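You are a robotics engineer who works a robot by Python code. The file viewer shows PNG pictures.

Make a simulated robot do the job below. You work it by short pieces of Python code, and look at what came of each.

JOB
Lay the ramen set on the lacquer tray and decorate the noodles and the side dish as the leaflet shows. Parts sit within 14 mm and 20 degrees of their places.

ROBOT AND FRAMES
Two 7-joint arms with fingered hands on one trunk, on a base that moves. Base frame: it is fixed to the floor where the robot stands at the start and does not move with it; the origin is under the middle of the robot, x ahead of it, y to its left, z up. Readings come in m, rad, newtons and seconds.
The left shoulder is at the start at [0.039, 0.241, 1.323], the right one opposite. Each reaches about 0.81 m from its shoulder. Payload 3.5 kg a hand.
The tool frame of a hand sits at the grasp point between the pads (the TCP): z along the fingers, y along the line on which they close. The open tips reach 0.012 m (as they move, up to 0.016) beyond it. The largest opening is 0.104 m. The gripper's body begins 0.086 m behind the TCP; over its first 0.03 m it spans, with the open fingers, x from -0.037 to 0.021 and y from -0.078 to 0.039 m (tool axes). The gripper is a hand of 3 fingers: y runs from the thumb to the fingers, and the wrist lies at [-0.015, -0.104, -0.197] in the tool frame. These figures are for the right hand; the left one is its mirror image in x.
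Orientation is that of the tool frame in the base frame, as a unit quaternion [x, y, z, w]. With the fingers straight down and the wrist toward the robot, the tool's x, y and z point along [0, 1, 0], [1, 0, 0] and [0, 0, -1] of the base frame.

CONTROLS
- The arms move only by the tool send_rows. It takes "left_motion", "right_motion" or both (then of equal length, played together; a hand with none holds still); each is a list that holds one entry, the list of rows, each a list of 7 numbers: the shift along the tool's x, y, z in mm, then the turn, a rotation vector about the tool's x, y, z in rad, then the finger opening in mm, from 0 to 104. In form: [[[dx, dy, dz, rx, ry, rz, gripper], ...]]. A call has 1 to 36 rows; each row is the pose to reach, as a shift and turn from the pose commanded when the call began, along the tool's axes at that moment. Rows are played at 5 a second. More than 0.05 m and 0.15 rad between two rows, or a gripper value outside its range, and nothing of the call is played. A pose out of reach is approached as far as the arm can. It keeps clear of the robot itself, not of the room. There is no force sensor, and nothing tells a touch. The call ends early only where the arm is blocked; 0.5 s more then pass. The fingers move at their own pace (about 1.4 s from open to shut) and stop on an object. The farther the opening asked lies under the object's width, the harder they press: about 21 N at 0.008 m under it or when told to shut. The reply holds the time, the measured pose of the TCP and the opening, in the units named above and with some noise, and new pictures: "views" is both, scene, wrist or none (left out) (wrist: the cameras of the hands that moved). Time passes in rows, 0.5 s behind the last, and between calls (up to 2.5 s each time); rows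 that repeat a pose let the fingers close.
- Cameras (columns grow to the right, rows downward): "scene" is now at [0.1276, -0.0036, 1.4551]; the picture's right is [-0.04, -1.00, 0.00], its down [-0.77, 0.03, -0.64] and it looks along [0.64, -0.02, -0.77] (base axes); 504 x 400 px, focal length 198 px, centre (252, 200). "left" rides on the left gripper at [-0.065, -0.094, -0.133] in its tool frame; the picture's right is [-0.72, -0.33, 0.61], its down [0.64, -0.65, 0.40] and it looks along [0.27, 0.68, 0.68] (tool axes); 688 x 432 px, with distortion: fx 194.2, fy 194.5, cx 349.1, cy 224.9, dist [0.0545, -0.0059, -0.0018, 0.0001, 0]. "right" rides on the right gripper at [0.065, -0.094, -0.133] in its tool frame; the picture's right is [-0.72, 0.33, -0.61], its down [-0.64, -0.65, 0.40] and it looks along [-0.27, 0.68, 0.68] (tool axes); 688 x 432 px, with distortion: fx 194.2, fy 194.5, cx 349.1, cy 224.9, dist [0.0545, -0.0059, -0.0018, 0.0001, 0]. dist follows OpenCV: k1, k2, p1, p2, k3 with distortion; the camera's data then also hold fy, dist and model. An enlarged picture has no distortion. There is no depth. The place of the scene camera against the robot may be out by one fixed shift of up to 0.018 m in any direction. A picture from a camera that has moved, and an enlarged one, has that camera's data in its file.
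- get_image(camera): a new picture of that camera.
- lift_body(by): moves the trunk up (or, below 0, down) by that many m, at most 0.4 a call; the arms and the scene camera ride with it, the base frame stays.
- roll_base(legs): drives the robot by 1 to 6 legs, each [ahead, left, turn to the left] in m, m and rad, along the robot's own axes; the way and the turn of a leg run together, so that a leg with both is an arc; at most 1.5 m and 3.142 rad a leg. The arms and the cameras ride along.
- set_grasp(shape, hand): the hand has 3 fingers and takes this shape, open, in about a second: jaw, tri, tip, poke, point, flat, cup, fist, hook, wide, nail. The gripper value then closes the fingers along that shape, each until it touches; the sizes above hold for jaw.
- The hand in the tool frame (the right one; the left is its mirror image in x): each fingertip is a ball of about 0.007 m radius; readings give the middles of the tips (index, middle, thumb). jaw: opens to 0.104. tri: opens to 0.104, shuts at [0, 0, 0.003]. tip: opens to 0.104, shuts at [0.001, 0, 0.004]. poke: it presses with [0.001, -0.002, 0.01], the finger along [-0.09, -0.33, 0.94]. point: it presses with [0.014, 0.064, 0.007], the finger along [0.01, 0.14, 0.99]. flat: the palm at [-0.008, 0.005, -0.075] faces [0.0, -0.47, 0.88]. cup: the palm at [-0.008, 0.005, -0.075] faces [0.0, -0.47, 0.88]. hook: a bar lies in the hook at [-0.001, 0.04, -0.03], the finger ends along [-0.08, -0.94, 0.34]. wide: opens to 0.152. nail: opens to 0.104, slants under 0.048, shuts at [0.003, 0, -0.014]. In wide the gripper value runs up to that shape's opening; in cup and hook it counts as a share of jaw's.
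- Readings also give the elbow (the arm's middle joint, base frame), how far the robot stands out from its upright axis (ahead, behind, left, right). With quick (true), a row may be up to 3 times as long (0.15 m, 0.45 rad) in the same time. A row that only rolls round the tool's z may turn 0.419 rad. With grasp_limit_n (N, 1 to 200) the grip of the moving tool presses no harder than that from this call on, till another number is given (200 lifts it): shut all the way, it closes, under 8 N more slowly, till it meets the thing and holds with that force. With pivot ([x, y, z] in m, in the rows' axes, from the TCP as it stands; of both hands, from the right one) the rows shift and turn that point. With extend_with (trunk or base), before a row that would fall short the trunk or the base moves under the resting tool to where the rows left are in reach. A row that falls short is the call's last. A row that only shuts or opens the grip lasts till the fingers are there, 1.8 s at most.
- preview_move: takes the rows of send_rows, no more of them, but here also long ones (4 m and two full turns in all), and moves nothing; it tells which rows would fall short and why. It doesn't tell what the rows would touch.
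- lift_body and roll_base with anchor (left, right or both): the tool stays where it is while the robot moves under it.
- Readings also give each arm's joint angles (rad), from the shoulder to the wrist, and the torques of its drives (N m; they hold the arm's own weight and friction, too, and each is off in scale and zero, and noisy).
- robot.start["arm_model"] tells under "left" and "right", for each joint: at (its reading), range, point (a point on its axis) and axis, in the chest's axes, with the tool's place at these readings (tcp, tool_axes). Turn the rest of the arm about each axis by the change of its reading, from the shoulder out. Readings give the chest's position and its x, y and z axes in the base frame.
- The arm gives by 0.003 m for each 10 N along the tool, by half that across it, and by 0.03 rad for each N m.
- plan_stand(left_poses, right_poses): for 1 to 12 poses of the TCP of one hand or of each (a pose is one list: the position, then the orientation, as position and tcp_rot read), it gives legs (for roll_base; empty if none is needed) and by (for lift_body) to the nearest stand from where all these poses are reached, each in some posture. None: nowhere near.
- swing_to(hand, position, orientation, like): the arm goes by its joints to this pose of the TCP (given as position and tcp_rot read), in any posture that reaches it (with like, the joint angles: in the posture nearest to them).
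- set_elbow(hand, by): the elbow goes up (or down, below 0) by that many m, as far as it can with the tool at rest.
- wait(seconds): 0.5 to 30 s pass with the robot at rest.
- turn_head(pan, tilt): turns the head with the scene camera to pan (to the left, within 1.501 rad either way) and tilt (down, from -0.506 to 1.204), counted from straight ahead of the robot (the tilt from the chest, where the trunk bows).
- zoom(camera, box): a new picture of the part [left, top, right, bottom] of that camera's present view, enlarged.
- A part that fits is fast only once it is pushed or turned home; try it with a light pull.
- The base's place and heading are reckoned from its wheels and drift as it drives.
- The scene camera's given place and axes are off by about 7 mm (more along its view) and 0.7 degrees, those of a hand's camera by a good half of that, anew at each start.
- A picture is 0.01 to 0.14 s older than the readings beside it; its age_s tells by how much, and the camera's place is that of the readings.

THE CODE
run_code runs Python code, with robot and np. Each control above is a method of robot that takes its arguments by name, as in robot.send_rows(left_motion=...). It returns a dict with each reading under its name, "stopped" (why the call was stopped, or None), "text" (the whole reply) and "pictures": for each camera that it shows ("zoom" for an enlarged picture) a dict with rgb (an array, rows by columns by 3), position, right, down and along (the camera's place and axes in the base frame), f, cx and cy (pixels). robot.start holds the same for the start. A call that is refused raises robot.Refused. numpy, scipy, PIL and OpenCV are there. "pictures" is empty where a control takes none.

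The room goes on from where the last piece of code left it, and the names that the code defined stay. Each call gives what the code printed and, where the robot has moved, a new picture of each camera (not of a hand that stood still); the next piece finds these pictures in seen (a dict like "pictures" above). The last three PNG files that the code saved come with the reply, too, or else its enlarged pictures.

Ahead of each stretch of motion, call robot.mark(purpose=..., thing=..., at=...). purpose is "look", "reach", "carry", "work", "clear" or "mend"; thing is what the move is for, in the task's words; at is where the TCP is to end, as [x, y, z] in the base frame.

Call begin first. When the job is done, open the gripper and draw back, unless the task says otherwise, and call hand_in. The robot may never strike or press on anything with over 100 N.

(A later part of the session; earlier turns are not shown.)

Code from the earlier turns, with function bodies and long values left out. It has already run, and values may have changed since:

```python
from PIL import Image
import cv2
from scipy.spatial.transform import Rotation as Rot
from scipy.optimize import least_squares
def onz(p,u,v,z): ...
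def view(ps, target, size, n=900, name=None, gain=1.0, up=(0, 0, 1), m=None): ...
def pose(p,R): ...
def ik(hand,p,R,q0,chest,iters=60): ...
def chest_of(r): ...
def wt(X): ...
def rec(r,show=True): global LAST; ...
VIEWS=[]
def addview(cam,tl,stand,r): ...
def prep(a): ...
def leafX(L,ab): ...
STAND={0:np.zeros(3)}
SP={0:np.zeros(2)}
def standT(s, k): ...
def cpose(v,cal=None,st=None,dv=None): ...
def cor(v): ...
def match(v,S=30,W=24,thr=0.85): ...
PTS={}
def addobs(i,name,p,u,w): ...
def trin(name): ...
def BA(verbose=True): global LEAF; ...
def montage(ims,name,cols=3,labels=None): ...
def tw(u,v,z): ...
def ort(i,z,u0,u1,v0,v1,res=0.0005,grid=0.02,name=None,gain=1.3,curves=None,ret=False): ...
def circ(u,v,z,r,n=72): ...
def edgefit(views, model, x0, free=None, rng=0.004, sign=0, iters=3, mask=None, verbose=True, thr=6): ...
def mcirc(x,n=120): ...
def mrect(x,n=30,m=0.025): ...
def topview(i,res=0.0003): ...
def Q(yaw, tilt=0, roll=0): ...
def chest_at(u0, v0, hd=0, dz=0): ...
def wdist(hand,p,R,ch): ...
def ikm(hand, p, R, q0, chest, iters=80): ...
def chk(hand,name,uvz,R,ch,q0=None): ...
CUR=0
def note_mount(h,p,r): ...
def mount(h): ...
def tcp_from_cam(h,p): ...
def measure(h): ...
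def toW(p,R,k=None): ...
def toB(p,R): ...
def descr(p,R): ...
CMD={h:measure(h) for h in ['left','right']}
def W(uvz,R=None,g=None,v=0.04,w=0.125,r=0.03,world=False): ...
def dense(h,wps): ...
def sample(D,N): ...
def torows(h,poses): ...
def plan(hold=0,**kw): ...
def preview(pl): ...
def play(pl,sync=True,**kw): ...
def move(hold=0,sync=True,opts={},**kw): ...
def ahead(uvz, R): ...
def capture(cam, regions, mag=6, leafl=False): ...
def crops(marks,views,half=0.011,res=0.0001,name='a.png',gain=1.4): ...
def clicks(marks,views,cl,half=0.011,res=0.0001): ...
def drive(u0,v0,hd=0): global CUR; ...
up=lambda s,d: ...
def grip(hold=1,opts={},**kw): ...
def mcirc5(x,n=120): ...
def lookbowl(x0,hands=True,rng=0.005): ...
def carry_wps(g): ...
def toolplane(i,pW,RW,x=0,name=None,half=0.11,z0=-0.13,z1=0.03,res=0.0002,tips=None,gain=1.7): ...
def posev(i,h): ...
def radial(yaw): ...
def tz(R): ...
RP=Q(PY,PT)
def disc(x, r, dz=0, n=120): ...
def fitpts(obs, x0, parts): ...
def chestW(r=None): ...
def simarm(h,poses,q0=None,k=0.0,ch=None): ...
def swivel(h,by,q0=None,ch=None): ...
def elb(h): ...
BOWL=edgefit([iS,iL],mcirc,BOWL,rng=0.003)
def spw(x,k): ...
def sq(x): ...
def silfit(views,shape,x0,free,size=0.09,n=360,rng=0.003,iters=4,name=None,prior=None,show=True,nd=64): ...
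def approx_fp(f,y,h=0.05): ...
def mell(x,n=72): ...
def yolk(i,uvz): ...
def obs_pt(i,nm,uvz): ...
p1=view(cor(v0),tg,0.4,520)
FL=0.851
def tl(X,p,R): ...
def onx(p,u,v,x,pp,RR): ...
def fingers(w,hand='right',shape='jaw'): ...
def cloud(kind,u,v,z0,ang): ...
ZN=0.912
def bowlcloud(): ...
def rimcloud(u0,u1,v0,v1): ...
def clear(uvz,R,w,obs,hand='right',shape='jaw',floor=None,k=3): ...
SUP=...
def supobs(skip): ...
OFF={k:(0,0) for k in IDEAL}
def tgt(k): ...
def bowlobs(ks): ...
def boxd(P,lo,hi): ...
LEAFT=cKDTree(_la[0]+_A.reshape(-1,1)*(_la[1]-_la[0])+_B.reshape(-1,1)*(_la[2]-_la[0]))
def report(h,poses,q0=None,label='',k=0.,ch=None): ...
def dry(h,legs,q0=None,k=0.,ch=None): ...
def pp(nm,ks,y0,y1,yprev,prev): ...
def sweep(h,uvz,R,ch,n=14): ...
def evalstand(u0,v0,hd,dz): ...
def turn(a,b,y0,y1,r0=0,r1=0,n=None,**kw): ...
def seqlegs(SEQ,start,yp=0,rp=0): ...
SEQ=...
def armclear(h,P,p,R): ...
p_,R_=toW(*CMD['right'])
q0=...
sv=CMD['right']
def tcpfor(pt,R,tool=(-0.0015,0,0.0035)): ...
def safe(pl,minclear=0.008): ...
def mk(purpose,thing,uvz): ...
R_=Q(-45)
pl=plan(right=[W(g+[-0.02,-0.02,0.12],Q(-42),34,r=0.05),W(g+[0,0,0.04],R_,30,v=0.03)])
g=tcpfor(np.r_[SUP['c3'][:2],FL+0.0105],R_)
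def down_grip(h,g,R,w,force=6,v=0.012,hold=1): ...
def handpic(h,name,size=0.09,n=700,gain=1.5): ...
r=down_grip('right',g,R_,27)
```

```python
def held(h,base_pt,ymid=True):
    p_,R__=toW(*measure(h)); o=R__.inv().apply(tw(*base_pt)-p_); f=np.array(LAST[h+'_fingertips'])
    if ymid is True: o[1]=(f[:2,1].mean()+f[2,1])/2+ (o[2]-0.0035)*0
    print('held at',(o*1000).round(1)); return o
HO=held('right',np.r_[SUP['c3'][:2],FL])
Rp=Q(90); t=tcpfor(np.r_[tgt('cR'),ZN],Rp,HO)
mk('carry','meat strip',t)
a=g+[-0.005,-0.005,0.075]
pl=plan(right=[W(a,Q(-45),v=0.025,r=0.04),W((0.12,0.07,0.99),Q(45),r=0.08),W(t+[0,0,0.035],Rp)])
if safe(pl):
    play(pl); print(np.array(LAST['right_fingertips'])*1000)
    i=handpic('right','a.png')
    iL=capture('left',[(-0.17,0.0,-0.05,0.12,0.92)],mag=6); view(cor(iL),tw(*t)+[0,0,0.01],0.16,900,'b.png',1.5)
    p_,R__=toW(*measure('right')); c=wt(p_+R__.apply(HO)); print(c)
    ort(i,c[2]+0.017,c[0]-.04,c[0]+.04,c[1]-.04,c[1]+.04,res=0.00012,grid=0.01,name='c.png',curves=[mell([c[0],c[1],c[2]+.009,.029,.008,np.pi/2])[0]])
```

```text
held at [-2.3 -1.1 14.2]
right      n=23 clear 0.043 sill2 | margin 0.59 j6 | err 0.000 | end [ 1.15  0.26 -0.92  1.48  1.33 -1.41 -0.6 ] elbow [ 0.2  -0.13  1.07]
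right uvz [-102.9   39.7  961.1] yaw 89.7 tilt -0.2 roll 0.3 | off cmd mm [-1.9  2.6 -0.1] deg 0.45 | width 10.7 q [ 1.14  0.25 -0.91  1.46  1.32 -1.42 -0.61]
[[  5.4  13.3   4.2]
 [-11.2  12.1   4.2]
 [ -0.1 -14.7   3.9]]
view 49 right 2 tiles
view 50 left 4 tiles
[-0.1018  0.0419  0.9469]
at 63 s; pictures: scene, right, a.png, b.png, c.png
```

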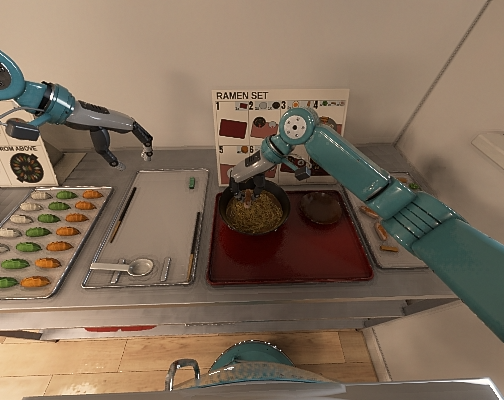

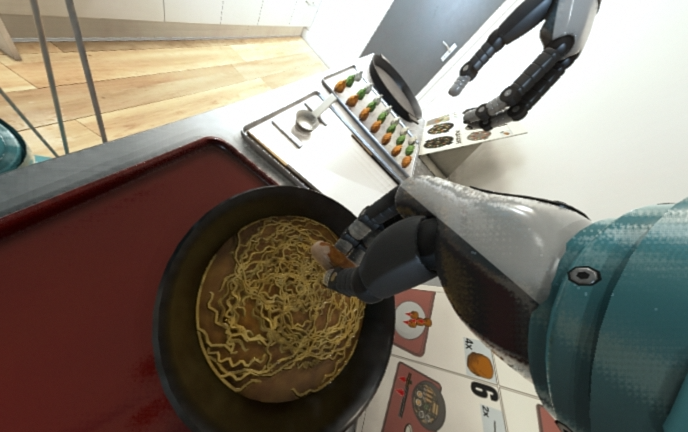

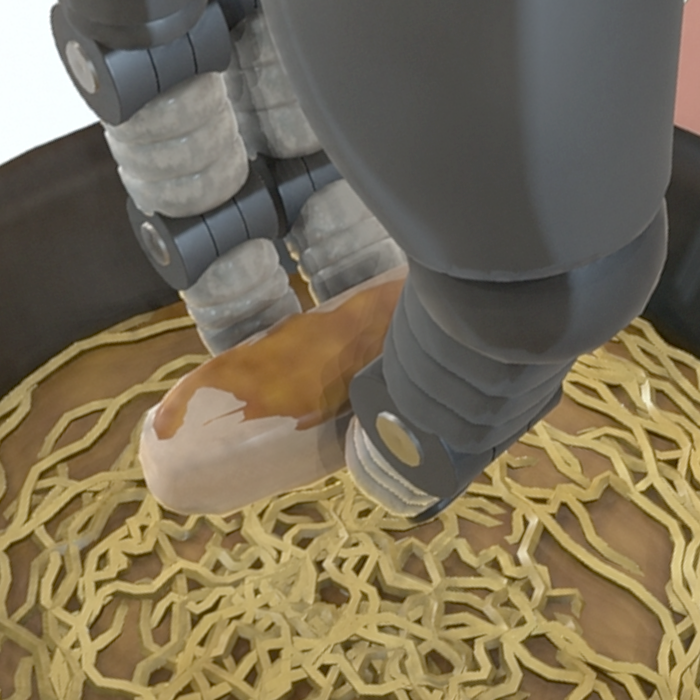

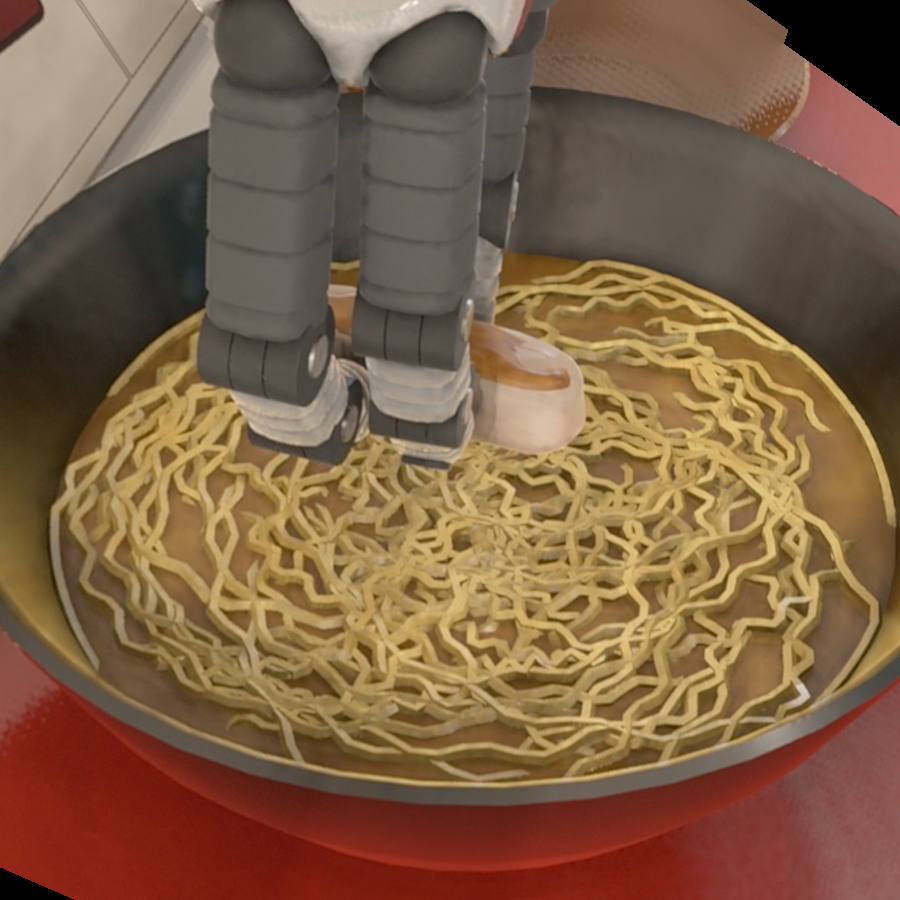

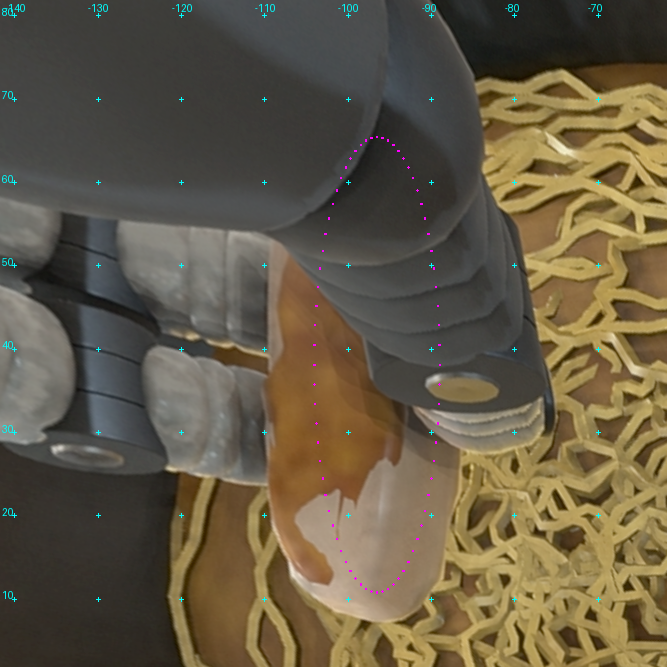

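```python
iR=capture('right',[(-0.17,0.0,-0.05,0.12,0.913)],mag=4)
zs_=np.arange(0.904,0.926,0.001); box=(BOWL[0]-.08,BOWL[0]+.08,BOWL[1]-.08,BOWL[1]+.08)
def nrm(a):
    g=cv2.cvtColor(a,cv2.COLOR_RGB2GRAY).astype(np.float32); g=cv2.GaussianBlur(g,(0,0),1); g-=cv2.GaussianBlur(g,(0,0),8); return g/np.sqrt(cv2.GaussianBlur(g*g,(0,0),12)+4)
for pair in [(42,43),(iR,42)]:
    sc=[]
    for z in zs_:
        a,b=[nrm(ort(i,z,*box,res=0.0003,ret=True)) for i in pair]; sc.append(cv2.GaussianBlur(a*b,(0,0),22))
    sc=np.array(sc); H=zs_[sc.argmax(0)]; Hq=sc.max(0)
    print(pair); print(np.where(Hq>0.3,(H*1000).round(),0)[33::58,33::58].astype(int))
edgefit([42,43,iR],mcirc,[BOWL[0],BOWL[1],0.910,0.0805],free=[2,3],rng=0.002,sign=-1);
```

```text
view 51 right 8 tiles
(42, 43)
[[  0   0 910 910 910 910 910   0   0]
 [  0 910 910 910 910 910 910 910   0]
 [  0 910 910 910 910 910 910 910   0]
 [  0 910 910 910 910 910 910 910   0]
 [  0 910 910 910 910 910 910 910 910]
 [  0 910 910 910 910 910 910 910 910]
 [  0 910 910 910 910 910 910 910 910]
 [909   0 910 910 910 910 910 910   0]
 [  0   0   0   0   0 910 910   0   0]]
(51, 42)
[[  0   0   0 911 912 912 912   0   0]
 [  0   0   0 912 912 913 913 913   0]
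 [  0   0   0 912 912 912 913 913 913]
 [  0   0   0   0 912 912 913 913 913]
 [914   0   0 913 913 913 913 912 913]
 [914 913 913 913 913 913 913 913 913]
 [913 913 913 912 912 912 912 913 912]
 [  0 913 912 912 912 912 912 912   0]
 [  0   0 912 913 912 912 911   0   0]]
[-0.085   0.036   0.9106  0.0797] [109, 75, 90] med res mm 0.46
at 63 s; pictures: 575_zoom.png, 576_zoom.png, 577_zoom.png
```

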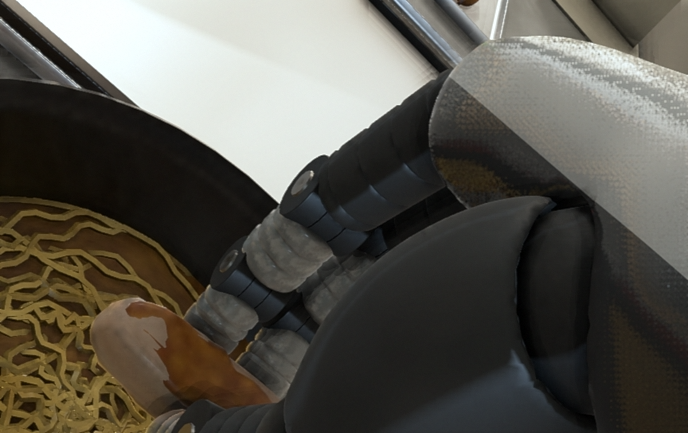

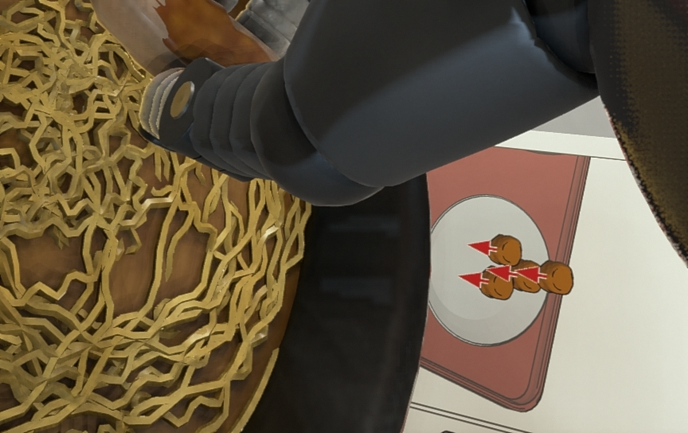

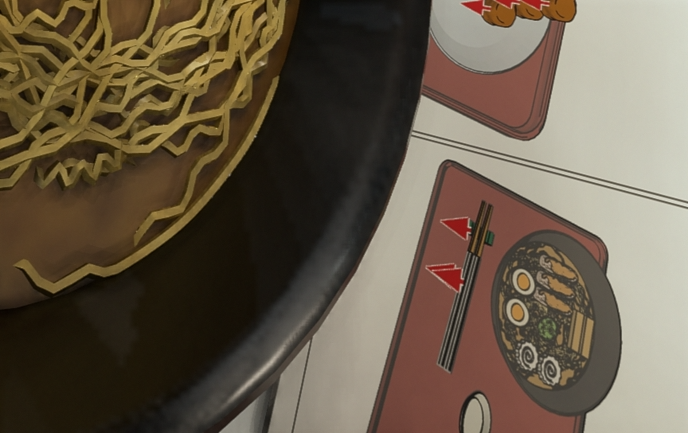

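```python
def newstand(from_view=None):
    global CUR
    old=CUR; CUR=max(STAND)+1; SP[CUR]=SP[old].copy(); STAND[CUR]=STAND[old].copy()
    if from_view is not None:
        for v in VIEWS[from_view:]: v['stand']=CUR
newstand(47)
iS=capture('scene',[(-0.19,0.02,-0.07,0.14,0.938)],leafl=True); iL=capture('left',[(-0.19,0.02,-0.07,0.14,0.92)],leafl=True,mag=5); iR=capture('right',[(-0.17,0.0,-0.05,0.12,0.913)],leafl=True,mag=4)
print([match(i) for i in (iS,iL,iR)])
MK={'n2':tuple(wt(PTS['n2']))}; crops(MK,[47])
a=ort(47,0.8615,0.372,0.388,0.20,0.216,res=0.00004,ret=True); Image.fromarray(a).save('a.png')
BA()
for i in (iS,iL,iR): print(VIEWS[i]['dv'])
print(LAST['robot x, y, heading'])
```

```text
view 52 scene 6 tiles
view 53 left 9 tiles
view 54 right 12 tiles
[36, 90, 17]
rms 0.5193532932129589 it 6 leaf [ 0.7649  0.1096  0.8485  0.2293 -0.9957  0.0008  0.4896  0.1311  0.877   0.0292 -0.0584] [0.0007 0.0006 0.0009]
scene [-0.0103 -0.0045 -0.0186 -0.0008 -0.0029 -0.0069] [0.0011 0.0013 0.0012 0.0015 0.0014 0.0012]
left [ 0.001   0.0002  0.0005 -0.0011  0.0013 -0.0041] [0.0007 0.0007 0.0006 0.001  0.0011 0.001 ]
right [ 0.0017  0.0008  0.0023  0.0043 -0.0015  0.0062] [0.0008 0.0006 0.0006 0.0012 0.001  0.001 ]
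{1: array([-0.0018,  0.0012, -0.0021]), 2: array([-0.002 ,  0.0007, -0.0016])}
[-0.0003 -0.0005  0.0004  0.     -0.0001 -0.    ]
[ 0.0005  0.0003 -0.0005  0.0005 -0.0003  0.0007]
[-0.0001  0.0009  0.0004 -0.0009 -0.0007 -0.0003]
[0.1712, -0.133, 0.225]
at 63 s; pictures: a.png
```

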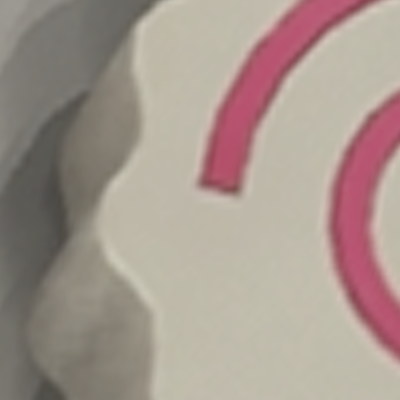

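```python
BOWL=edgefit([42,43],mcirc,BOWL,rng=0.002); ZT=0.9105; NR=0.0002
NB=(BOWL[0]-.085,BOWL[0]+.085,BOWL[1]-.085,BOWL[1]+.085)
NT=nrm(ort(42,ZT,*NB,res=NR,ret=True))
def localize(i,verbose=True):
    v=VIEWS[i]; h=v['cam']
    for it in range(2):
        g=nrm(ort(i,ZT,*NB,res=NR,ret=True)); o,R=cpose(v); X=[];D=[]; Wd,S=36,(22 if it==0 else 8)
        for y in range(60,NT.shape[0]-60,45):
            for x in range(60,NT.shape[1]-60,45):
                P=np.array([NB[0]+(x+.5)*NR,NB[3]-(y+.5)*NR,ZT])
                if np.hypot(*(P[:2]-BOWL[:2]))>0.072: continue
                m=cv2.matchTemplate(g[y-Wd-S:y+Wd+S+1,x-Wd-S:x+Wd+S+1],NT[y-Wd:y+Wd+1,x-Wd:x+Wd+1],cv2.TM_CCOEFF_NORMED); _,mx,_,(a,b)=cv2.minMaxLoc(m)
                if mx<0.55 or a in (0,2*S) or b in (0,2*S): continue
                da=.5*(m[b,a-1]-m[b,a+1])/(m[b,a-1]-2*mx+m[b,a+1]); db=.5*(m[b-1,a]-m[b+1,a])/(m[b-1,a]-2*mx+m[b+1,a])
                d=R.T@(tw(P[0]+(a+da-S)*NR,P[1]-(b+db-S)*NR,ZT)-o); X.append(tw(*P)); D.append(d/np.linalg.norm(d))
        if len(X)<6: print('localize failed',len(X)); return np.zeros(3)
        X=np.array(X);D=np.array(D)
        def f(dv):
            o,R=cpose(v,dv=dv/1000); c=(X-o)@R; c/=np.linalg.norm(c,axis=1)[:,None]
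            return np.r_[((c-D)/0.003).ravel(),dv[:3]/1.0,dv[3:]/2.]
        s=least_squares(f,v.get('dv',np.zeros(6))*1000,loss='soft_l1'); v['dv']=s.x/1000
    o0,R0=cpose(v,dv=np.zeros(6)); o1,R1=cpose(v)
    if h=='scene': p=tw(BOWL[0],BOWL[1],ZT)
    else: p,_=toW(*tcp_from_cam(h,v['tiles'][0]),v['stand'])
    e=wt(o1+R1@R0.T@(p-o0))-wt(p)
    if verbose: print('localize',i,len(X),'pts: true-read mm',(e*1000).round(1))
    return e
e=localize(51); localize(52); localize(53)
t=tcpfor(np.r_[tgt('cR'),0.9115],Rp,HO)-e*[1,1,0]
r=move(sync=False,right=[W(t,Rp,v=0.009)]); print(np.array(r['right_fingertips'])*1000)
i=capture('right',[(-0.17,0.0,-0.05,0.12,0.913)],mag=4); localize(i); view(cor(i),tw(*t),0.09,700,'a.png',1.5);
```

```text
[-0.0848  0.0354  0.9388  0.0989] [120, 119] med res mm 0.15
localize 51 165 pts: true-read mm [ 0.2  0.4 -0.8]
localize 52 162 pts: true-read mm [-0.4  0.5  0.1]
localize 53 143 pts: true-read mm [ 0.2 -0.6 -0. ]
right uvz [-100.4   36.5  925.4] yaw 90.0 tilt -0.1 roll -0.4 | off cmd mm [ 0.7  0.4 -0.4] deg 0.41 | width 10.8 q [ 1.08  0.26 -0.93  1.46  1.29 -1.36 -0.65]
[[  5.4  13.3   4.2]
 [-10.7  12.5   3.7]
 [  0.8 -14.6   3.1]]
view 55 right 10 tiles
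localize 55 139 pts: true-read mm [-1.2 -0.3  0.5]
at 64 s; pictures: scene, right, a.png
```

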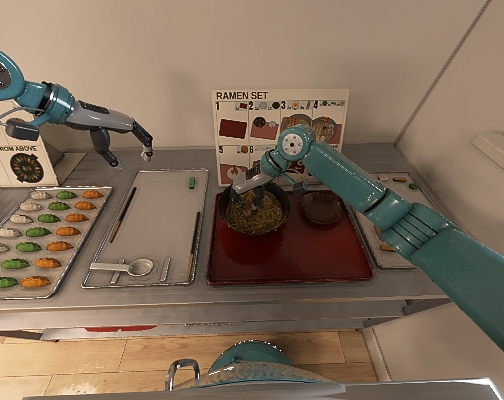

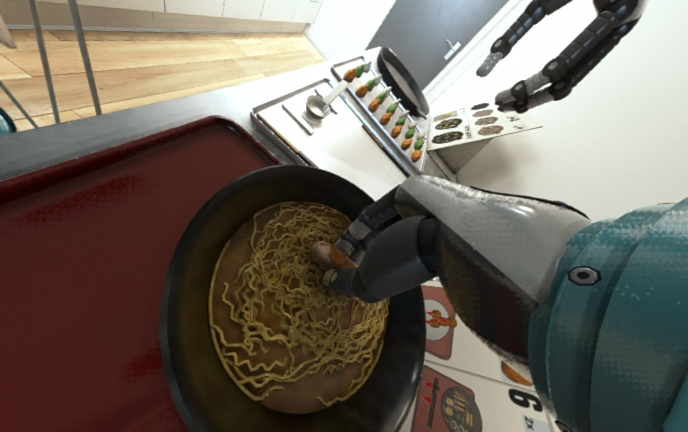

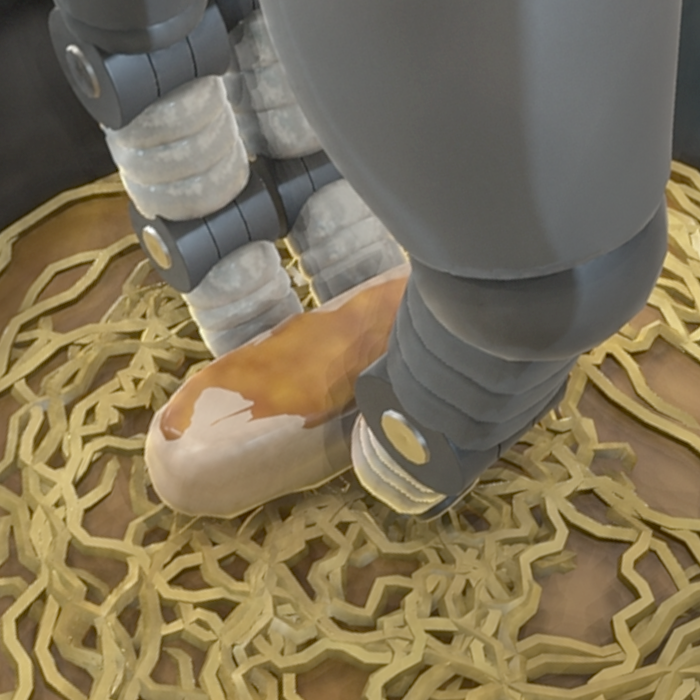

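```python
mk('clear','meat strip',t+[0,0,0.05])
r=grip(1,right=23); print(np.array(r['right_fingertips'])*1000)
i2=capture('right',[(-0.17,0.0,-0.05,0.12,0.913)],mag=4); localize(i2)
iS=capture('scene',[(-0.17,0.0,-0.05,0.12,0.92)]); localize(iS)
c=tgt('cR'); MK={'x':(c[0],c[1]-0.018,0.928)}; crops(MK,[i,i2,iS],half=0.016,res=0.00007)
```

```text
right uvz [-100.    36.6  925.1] yaw 90.0 tilt -0.1 roll -0.4 | off cmd mm [ 1.1  0.5 -0.7] deg 0.40 | width 24.2 q [ 1.08  0.26 -0.93  1.46  1.29 -1.36 -0.65]
[[  6.1  18.    4.2]
 [-11.5  19.    4.2]
 [  0.  -19.3   3.5]]
view 56 right 10 tiles
localize 56 129 pts: true-read mm [-1.3 -0.3  0.2]
view 57 scene 1 tiles
localize 57 132 pts: true-read mm [-0.3  0.6  0.1]
at 66 s; pictures: scene, right, a.png
```

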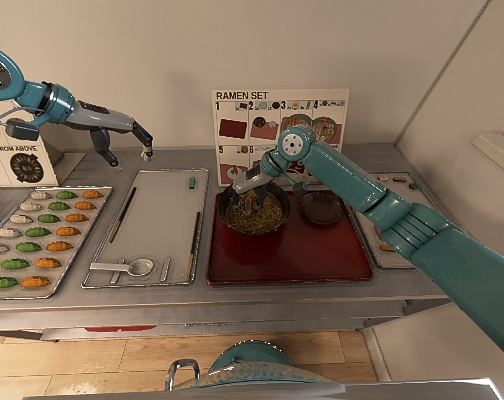

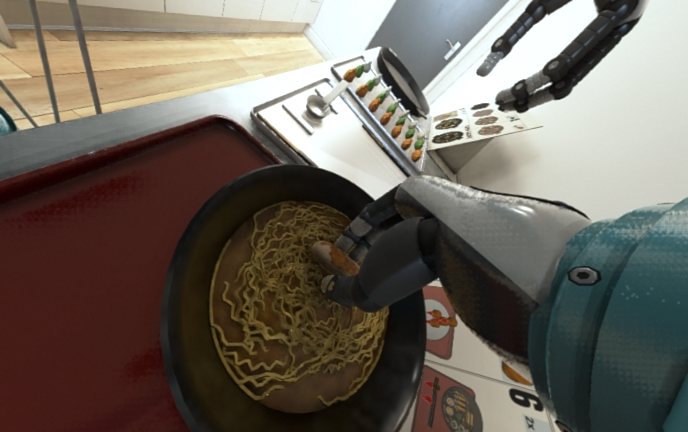

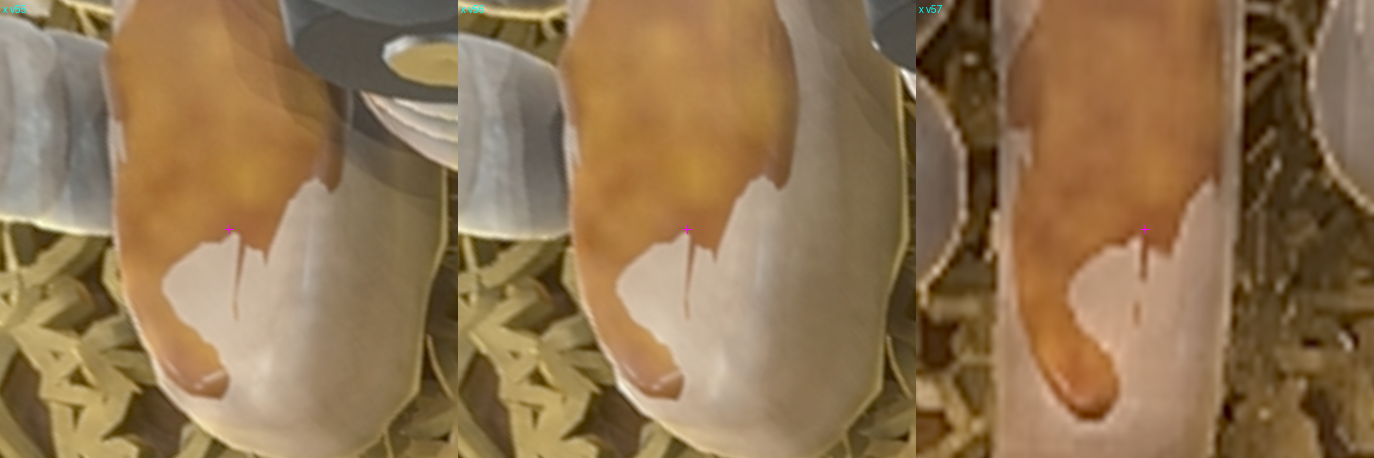

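```python
ZN=0.9115; CMD['right']=measure('right')
def here(h): return wt(toW(*CMD[h])[0])
R_=Q(-47); g=tcpfor(np.r_[SUP['c2'][:2],FL+0.0105],R_)
a=here('right')+[0,0,0.055]
mk('reach','meat strip',g)
pl=plan(right=[W(a,None,v=0.02,r=0.025),W(g+[0,0,0.085],Q(-38),30,r=0.04),W(g+[0,0,0.04],R_,30,v=0.03)])
def chashu_curves(u,v,ang,z0):
    R=Rot.from_euler('z',ang,degrees=True)
    return [R.apply([[0.018,0.0011,0.017],[-0.0254,0.0017,0.0153]])+[u,v,z0]]
if safe(pl):
    play(pl)
    i=capture('right',[(0.24,0.32,-0.08,0.09,0.865)],mag=4)
    ort(i,0.868,0.235,0.325,-0.085,0.085,res=0.00015,grid=0.01,name='a.png',curves=chashu_curves(*SUP['c2'],FL)+chashu_curves(*SUP['c1'],FL))
```

```text
right      n=23 clear 0.055 bowl8 | margin 0.25 j6 | err 0.000 | end [ 0.65  0.83 -0.57  1.92  0.35 -1.75  1.33] elbow [ 0.36 -0.26  1.04]
right uvz [273.5  50.5 904.4] yaw -46.9 tilt -0.4 roll 0.2 | off cmd mm [-1.  -1.1 -0.6] deg 0.42 | width 29.8 q [ 0.66  0.84 -0.58  1.92  0.36 -1.74  1.35]
view 58 right 3 tiles
at 71 s; pictures: scene, right, a.png
```

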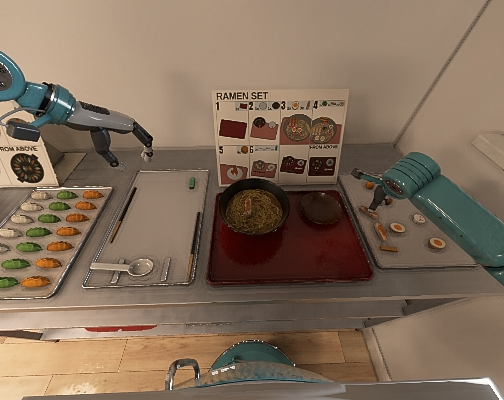

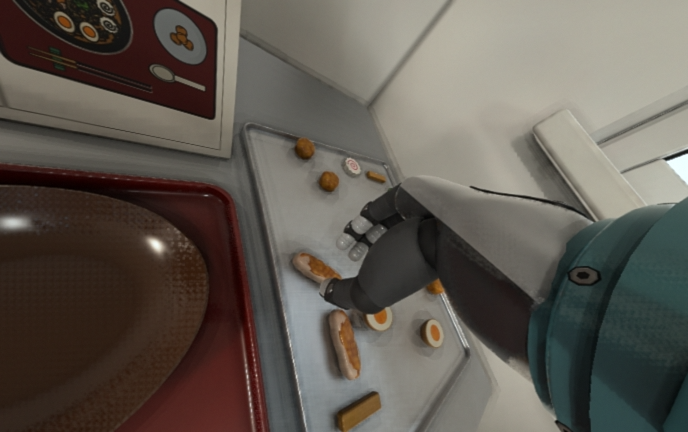

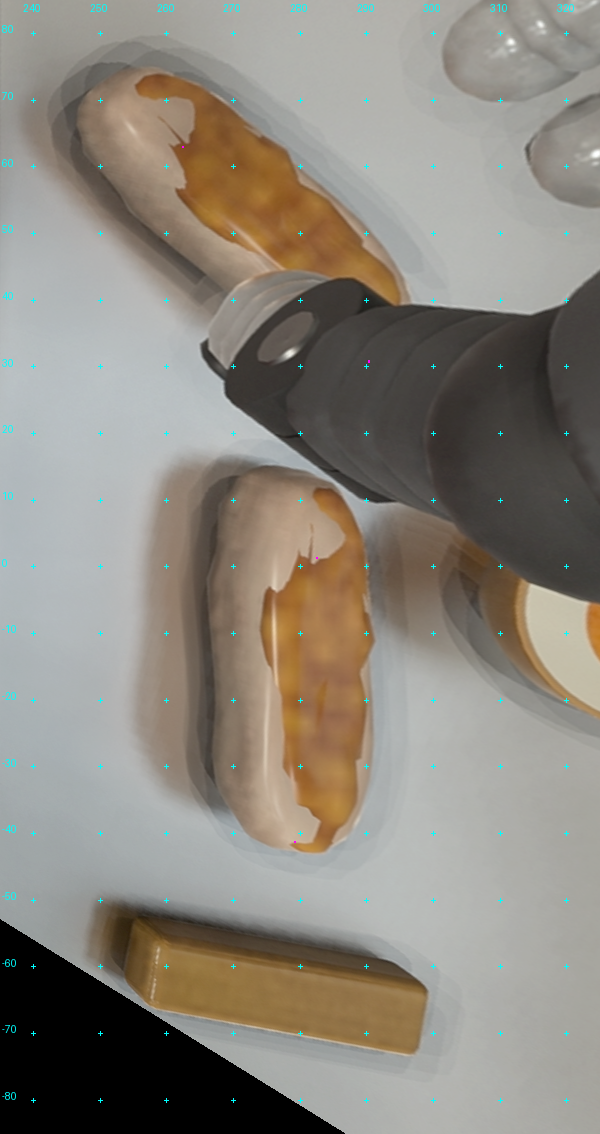

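```python
R_=Q(-47,4); g=tcpfor(np.r_[SUP['c2'][:2],FL+0.011],R_)
r=down_grip('right',g,R_,27)
HO=held('right',np.r_[SUP['c2'][:2],FL],False)
OFF['cL']=(1.5,0); Rp=Q(90,4); t=tcpfor(np.r_[tgt('cL'),ZN+0.0005],Rp,HO)
mk('carry','meat strip',t)
pl=plan(right=[W(g+[0,0,0.075],Q(-47,4),v=0.025,r=0.04),W((0.03,0.04,0.99),Q(55,4),r=0.08),W(t+[0.002,0,0.035],Rp)])
BR=[(-0.17,0.0,-0.05,0.12,0.913)]
def bowlcheck(name,ks,size=0.19,res=0.0002,z=0.928,extra=[]):
    i=capture('right',BR,mag=4); e=localize(i); return i,e
if safe(pl):
    play(pl); print(np.array(LAST['right_fingertips'])*1000)
    i=capture('right',BR,mag=4); e=localize(i)
    p_,R__=toW(*measure('right')); c=wt(p_+R__.apply(HO))+e; print(c)
    ort(i,c[2]+0.017,c[0]-.03,c[0]+.06,c[1]-.045,c[1]+.045,res=0.00012,grid=0.01,name='a.png',curves=chashu_curves(c[0],c[1],270,c[2]))
```

```text
right uvz [275.1  53.  867.5] yaw -46.9 tilt 4.1 roll -0.0 | off cmd mm [0.8 1.5 2. ] deg 0.16 | width 28.1 q [ 0.59  0.82 -0.64  1.89  0.22 -1.65  1.41]
right uvz [275.1  53.  867.8] yaw -46.9 tilt 4.0 roll -0.0 | off cmd mm [0.8 1.6 2.3] deg 0.15 | width 10.6 q [ 0.59  0.82 -0.64  1.89  0.22 -1.65  1.41]
[[  6.   11.6   4.8]
 [-10.6   9.6   3.9]
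 [ -0.2 -17.7   3.2]]
held at [-2.1 -2.6 16.6]
right      n=23 clear 0.058 sill2 | margin 0.20 j6 | err 0.000 | end [ 1.16  0.2  -0.96  1.43  1.35 -1.32 -0.6 ] elbow [ 0.18 -0.12  1.08]
right uvz [-140.1   38.4  960.1] yaw 89.9 tilt 3.8 roll 0.0 | off cmd mm [-0.3  1.6 -3.7] deg 0.21 | width 10.9 q [ 1.16  0.2  -0.96  1.42  1.34 -1.32 -0.6 ]
[[  6.3  11.1   3.5]
 [-11.1   9.6   4.2]
 [  1.  -16.3   3. ]]
view 59 right 8 tiles
localize 59 154 pts: true-read mm [-1.  -0.7  1.1]
[-0.1396  0.0397  0.9445]
at 79 s; pictures: scene, right, a.png
```

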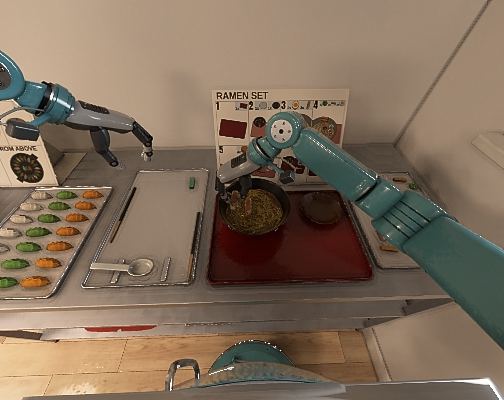

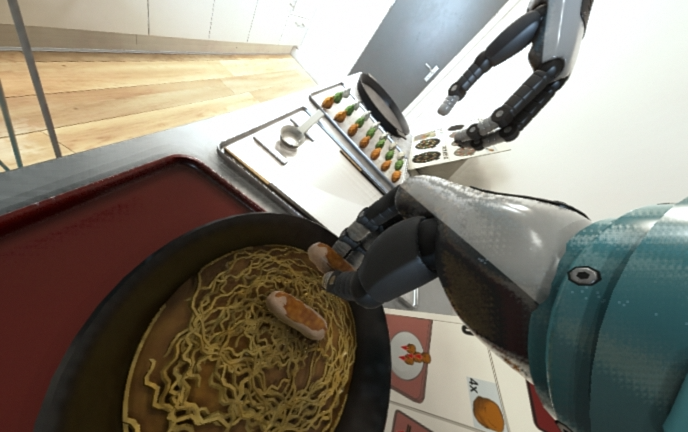

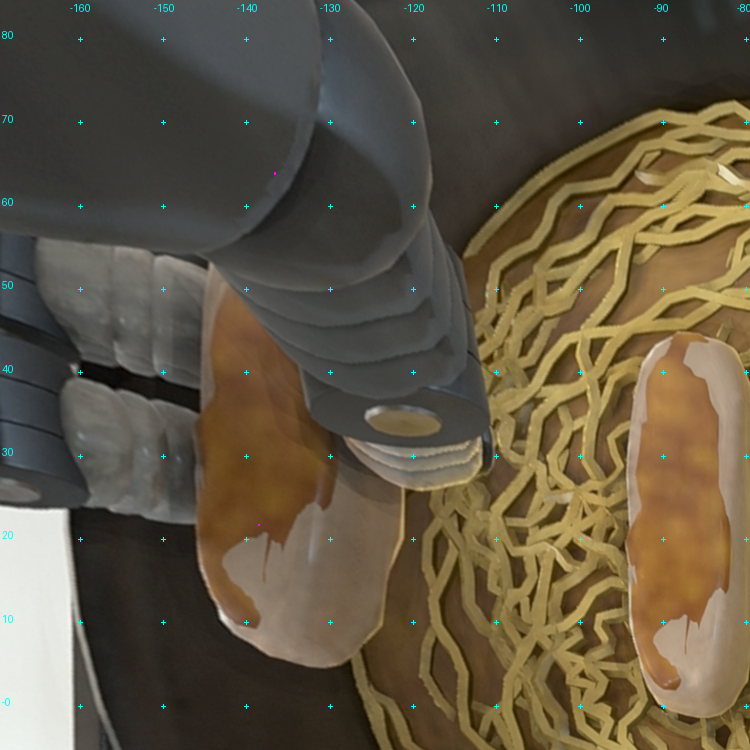

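```python
HO[1]=-0.0031; HO[2]+=0.0005
for off in [1.5,2.5]:
  for tl_ in [4,7]:
    OFF['cL']=(off,0); Rp=Q(90,tl_); t=tcpfor(np.r_[tgt('cL'),ZN+0.0005],Rp,HO); print(off,tl_,t,clear(t,Rp,21,bowlobs(['cR']),k=4))
```

```text
1.5 4 [-0.1422  0.0368  0.9293] [(0.5, 'm-wall'), (4.9, 'i-wall'), (5.3, 't-cR'), (36.0, 't-wall')]
1.5 7 [-0.1413  0.0368  0.9294] [(2.6, 'm-wall'), (3.4, 't-cR'), (6.6, 'i-wall'), (36.3, 't-wall')]
2.5 4 [-0.1412  0.0368  0.9293] [(1.4, 'm-wall'), (4.5, 't-cR'), (5.8, 'i-wall'), (36.9, 't-wall')]
2.5 7 [-0.1403  0.0368  0.9294] [(2.8, 't-cR'), (3.5, 'm-wall'), (7.5, 'i-wall'), (37.3, 't-wall')]
at 79 s; pictures: none, as the robot has not moved
```

```python
OFF['cL']=(2,0); Rp=Q(90,7); t=tcpfor(np.r_[tgt('cL'),ZN+0.0005],Rp,HO)
def lower(t,Rp,HO,e,v=0.009):
    r=move(sync=False,right=[W(t-e*[.7,.7,.5],Rp,v=v)])
    i=capture('right',BR,mag=4); e=localize(i); p_,R__=toW(*measure('right')); c=wt(p_+R__.apply(HO))+e
    print('tcp',((wt(p_)+e-t)*1000).round(1),'piece base at',(c*1000).round(1),'tips',(np.array(r['right_fingertips'])[:,1]*1000)); return i,c,wt(p_)+e,R__
i,c,pt,Rt=lower(t,Rp,HO,e); print(tgt('cL'),clear(pt,Rt,21,bowlobs(['cR']),k=4))
ort(i,0.928,c[0]-.03,c[0]+.06,c[1]-.045,c[1]+.045,res=0.00012,grid=0.01,name='a.png',curves=chashu_curves(*tgt('cL'),270,ZN)+chashu_curves(*tgt('cR'),270,ZN));
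```

```text
right uvz [-139.4   37.5  931.3] yaw 90.0 tilt 7.0 roll -0.2 | off cmd mm [0.7 0.2 2.5] deg 0.20 | width 10.9 q [ 1.08  0.22 -0.95  1.42  1.34 -1.25 -0.68]
view 60 right 8 tiles
localize 60 128 pts: true-read mm [-0.6 -0.5  0.1]
tcp [0.8 0.2 2. ] piece base at [-139.    39.1  914. ] tips [ 11.1   9.6 -16.3]
[-0.1398  0.0388] [(3.8, 't-cR'), (4.7, 'm-wall'), (8.7, 'i-wall'), (38.3, 't-wall')]
at 80 s; pictures: scene, right, a.png
```

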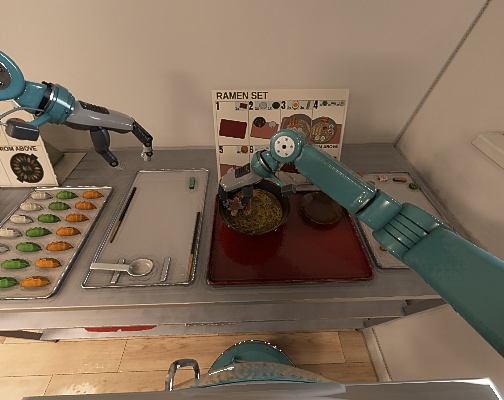

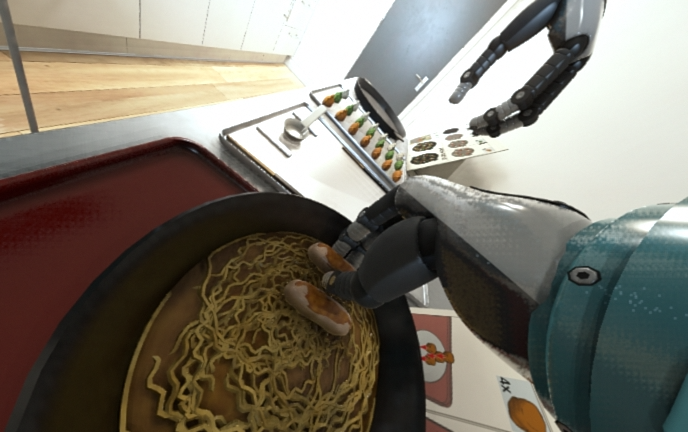

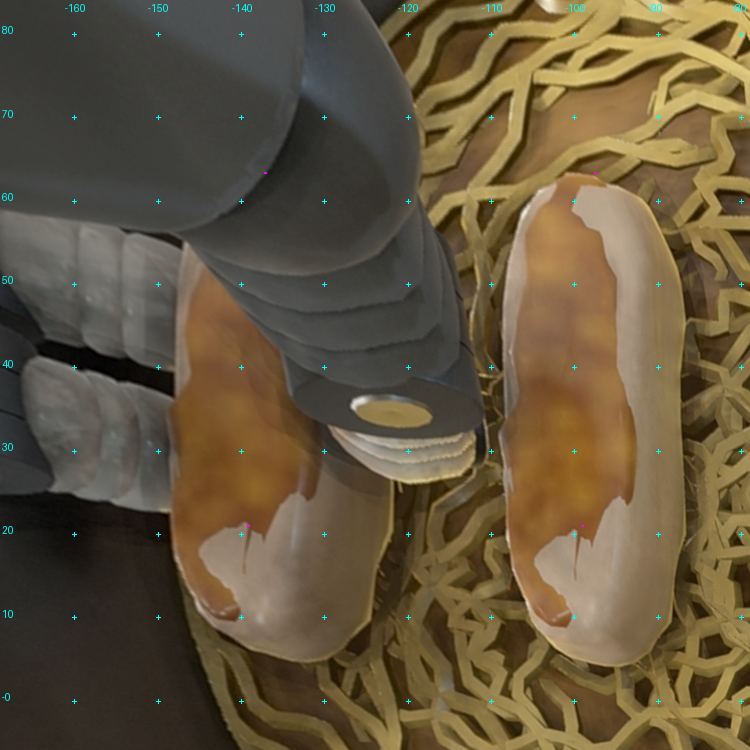

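```python
move(sync=False,right=[W(here('right')+[-0.0005,0,-0.0025],None,v=0.004)])
mk('clear','meat strip',t+[0,0,0.05])
r=grip(1,right=21); print(np.array(r['right_fingertips'])*1000)
i=capture('right',BR,mag=4); localize(i)
ort(i,0.928,c[0]-.03,c[0]+.06,c[1]-.045,c[1]+.045,res=0.00012,grid=0.01,name='a.png',curves=chashu_curves(*tgt('cL'),270,ZN)+chashu_curves(*tgt('cR'),270,ZN));
SUP['m1']=(0.2845,-0.0687,-8.5)
R_=Q(178); g=tcpfor(np.r_[SUP['c1'][:2],FL+0.011],R_,(-0.0018,0.001,0.0035)); print(g,clear(g,R_,64,supobs(['c1','c2','c3'])))
a=here('right')+[0.003,0,0.055]
for wps in ([W(a,None,v=0.02,r=0.025),W((0.2,-0.02,0.98),Q(135),66,r=0.06),W(g+[0,0,0.04],R_,66,v=0.03)],[W(a,None,v=0.02,r=0.025),W((0.2,-0.01,0.96),Q(110),66,r=0.06),W(g+[0,0,0.035],R_,66,v=0.03)]):
    pl=plan(right=wps); safe(pl)
```

```text
right uvz [-140.7   36.9  927.8] yaw 90.0 tilt 6.9 roll -0.1 | off cmd mm [-0.1 -0.4  1.5] deg 0.08 | width 10.9 q [ 1.08  0.22 -0.95  1.41  1.34 -1.24 -0.68]
right uvz [-139.1   37.7  929.3] yaw 89.8 tilt 7.0 roll -0.1 | off cmd mm [1.5 0.5 3. ] deg 0.22 | width 19.2 q [ 1.07  0.22 -0.95  1.41  1.34 -1.24 -0.68]
[[  5.8  16.2   3.3]
 [-11.1  14.3   4.6]
 [  0.9 -19.7   3.6]]
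view 61 right 8 tiles
localize 61 127 pts: true-read mm [ 0.9 -0.4 -0.7]
[ 0.2848 -0.0158  0.8655] [(-1.2, 'm-m1'), (1.4, 'i-m1'), (28.4, 'm-rim')]
right      n=18 clear 0.052 bowl8 | margin 0.00 j6 | err 0.019 | end [ 1.36  0.84 -1.39  1.23  1.67 -2.01 -2.67] elbow [ 0.35 -0.18  1.14]
right      n=22 clear 0.052 bowl8 | margin 0.00 j6 | err 0.017 | end [ 1.34  0.83 -1.36  1.22  1.64 -2.01 -2.67] elbow [ 0.35 -0.18  1.14]
at 82 s; pictures: scene, right, a.png
```

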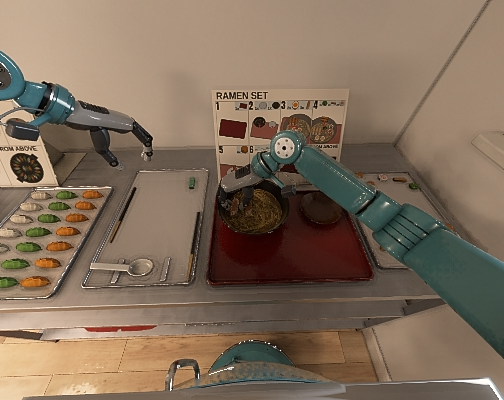

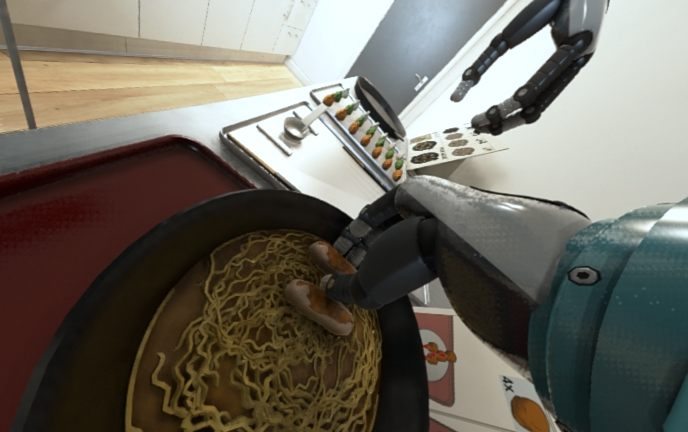

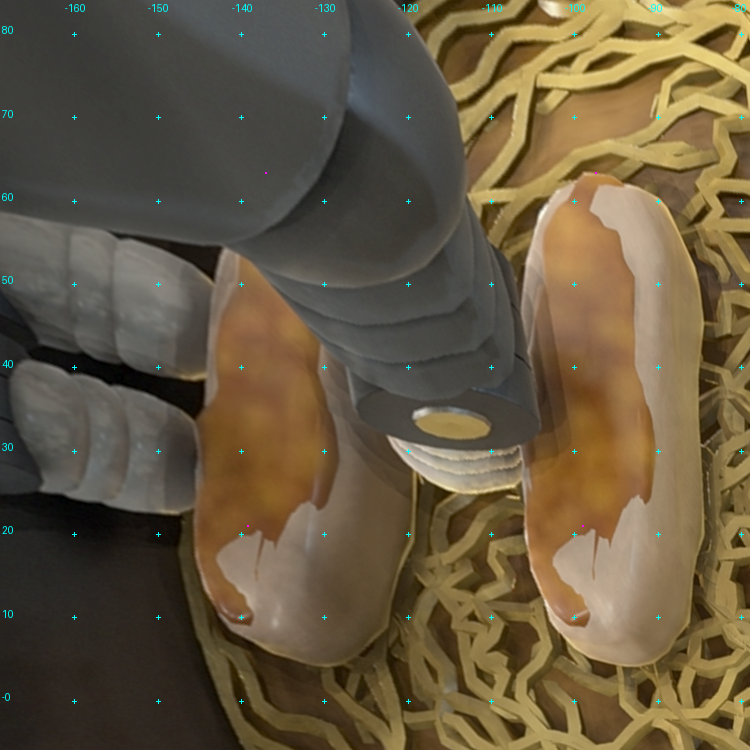

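```python
R_=Q(178,3); g=tcpfor(np.r_[SUP['c1'][:2],FL+0.0115],R_,(-0.0018,0.0015,0.0035)); print(g,clear(g,R_,64,supobs(['c1','c2','c3'])))
a=here('right')+[0.005,0,0.055]
pl=plan(right=[W(a,None,v=0.015,r=0.02),W((0.2,-0.02,0.98),Q(135),66,r=0.06),W(g+[0,0,0.04],R_,66,v=0.03)])
mk('reach','meat strip',g)
if safe(pl):
    play(pl); print(elb('right'),np.array(LAST['right_fingertips'])*1000)
    i=capture('right',[(0.24,0.32,-0.08,0.04,0.865)],mag=4)
    ort(i,0.868,0.245,0.325,-0.085,0.035,res=0.00015,grid=0.01,name='a.png',curves=chashu_curves(*SUP['c1'],FL))
    iS=capture('scene',[(-0.19,0.02,-0.07,0.14,0.93)]); iL=capture('left',[(-0.19,0.02,-0.07,0.14,0.92)],mag=6)
    edgefit([iS,iL],mcirc,BOWL,rng=0.002); localize(iS); localize(iL)
    montage([ort(k,0.928,-0.17,-0.07,-0.01,0.09,res=0.00015,grid=0.01,curves=chashu_curves(*tgt('cL'),270,ZN)+chashu_curves(*tgt('cR'),270,ZN)) for k in (iS,iL)],'b.png',2)
```

```text
[ 0.2849 -0.0151  0.8659] [(1.0, 'm-m1'), (3.3, 'i-m1'), (29.1, 'm-rim')]
right      n=19 clear 0.049 bowl8 | margin 0.00 j6 | err 0.023 | end [ 1.42  0.8  -1.49  1.15  1.72 -2.01 -2.71] elbow [ 0.34 -0.17  1.15]
right uvz [286.3 -14.2 907.9] yaw 178.0 tilt 3.2 roll 0.1 | off cmd mm [1.4 0.9 2. ] deg 0.17 | width 65.8 q [ 1.52  0.8  -1.67  1.14  1.83 -1.96 -2.73]
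[ 0.3405 -0.1623  1.1706] [[  7.2  40.8   3.9]
 [-10.9  40.3   3.7]
 [  0.  -40.7   3.2]]
view 62 right 2 tiles
view 63 scene 4 tiles
view 64 left 6 tiles
[-0.0862  0.036   0.9384  0.0988] [120, 106] med res mm 0.27
localize 63 161 pts: true-read mm [ 1.4 -0.4 -0. ]
localize 64 130 pts: true-read mm [2.  0.1 0.4]
at 86 s; pictures: scene, right, a.png, b.png
```

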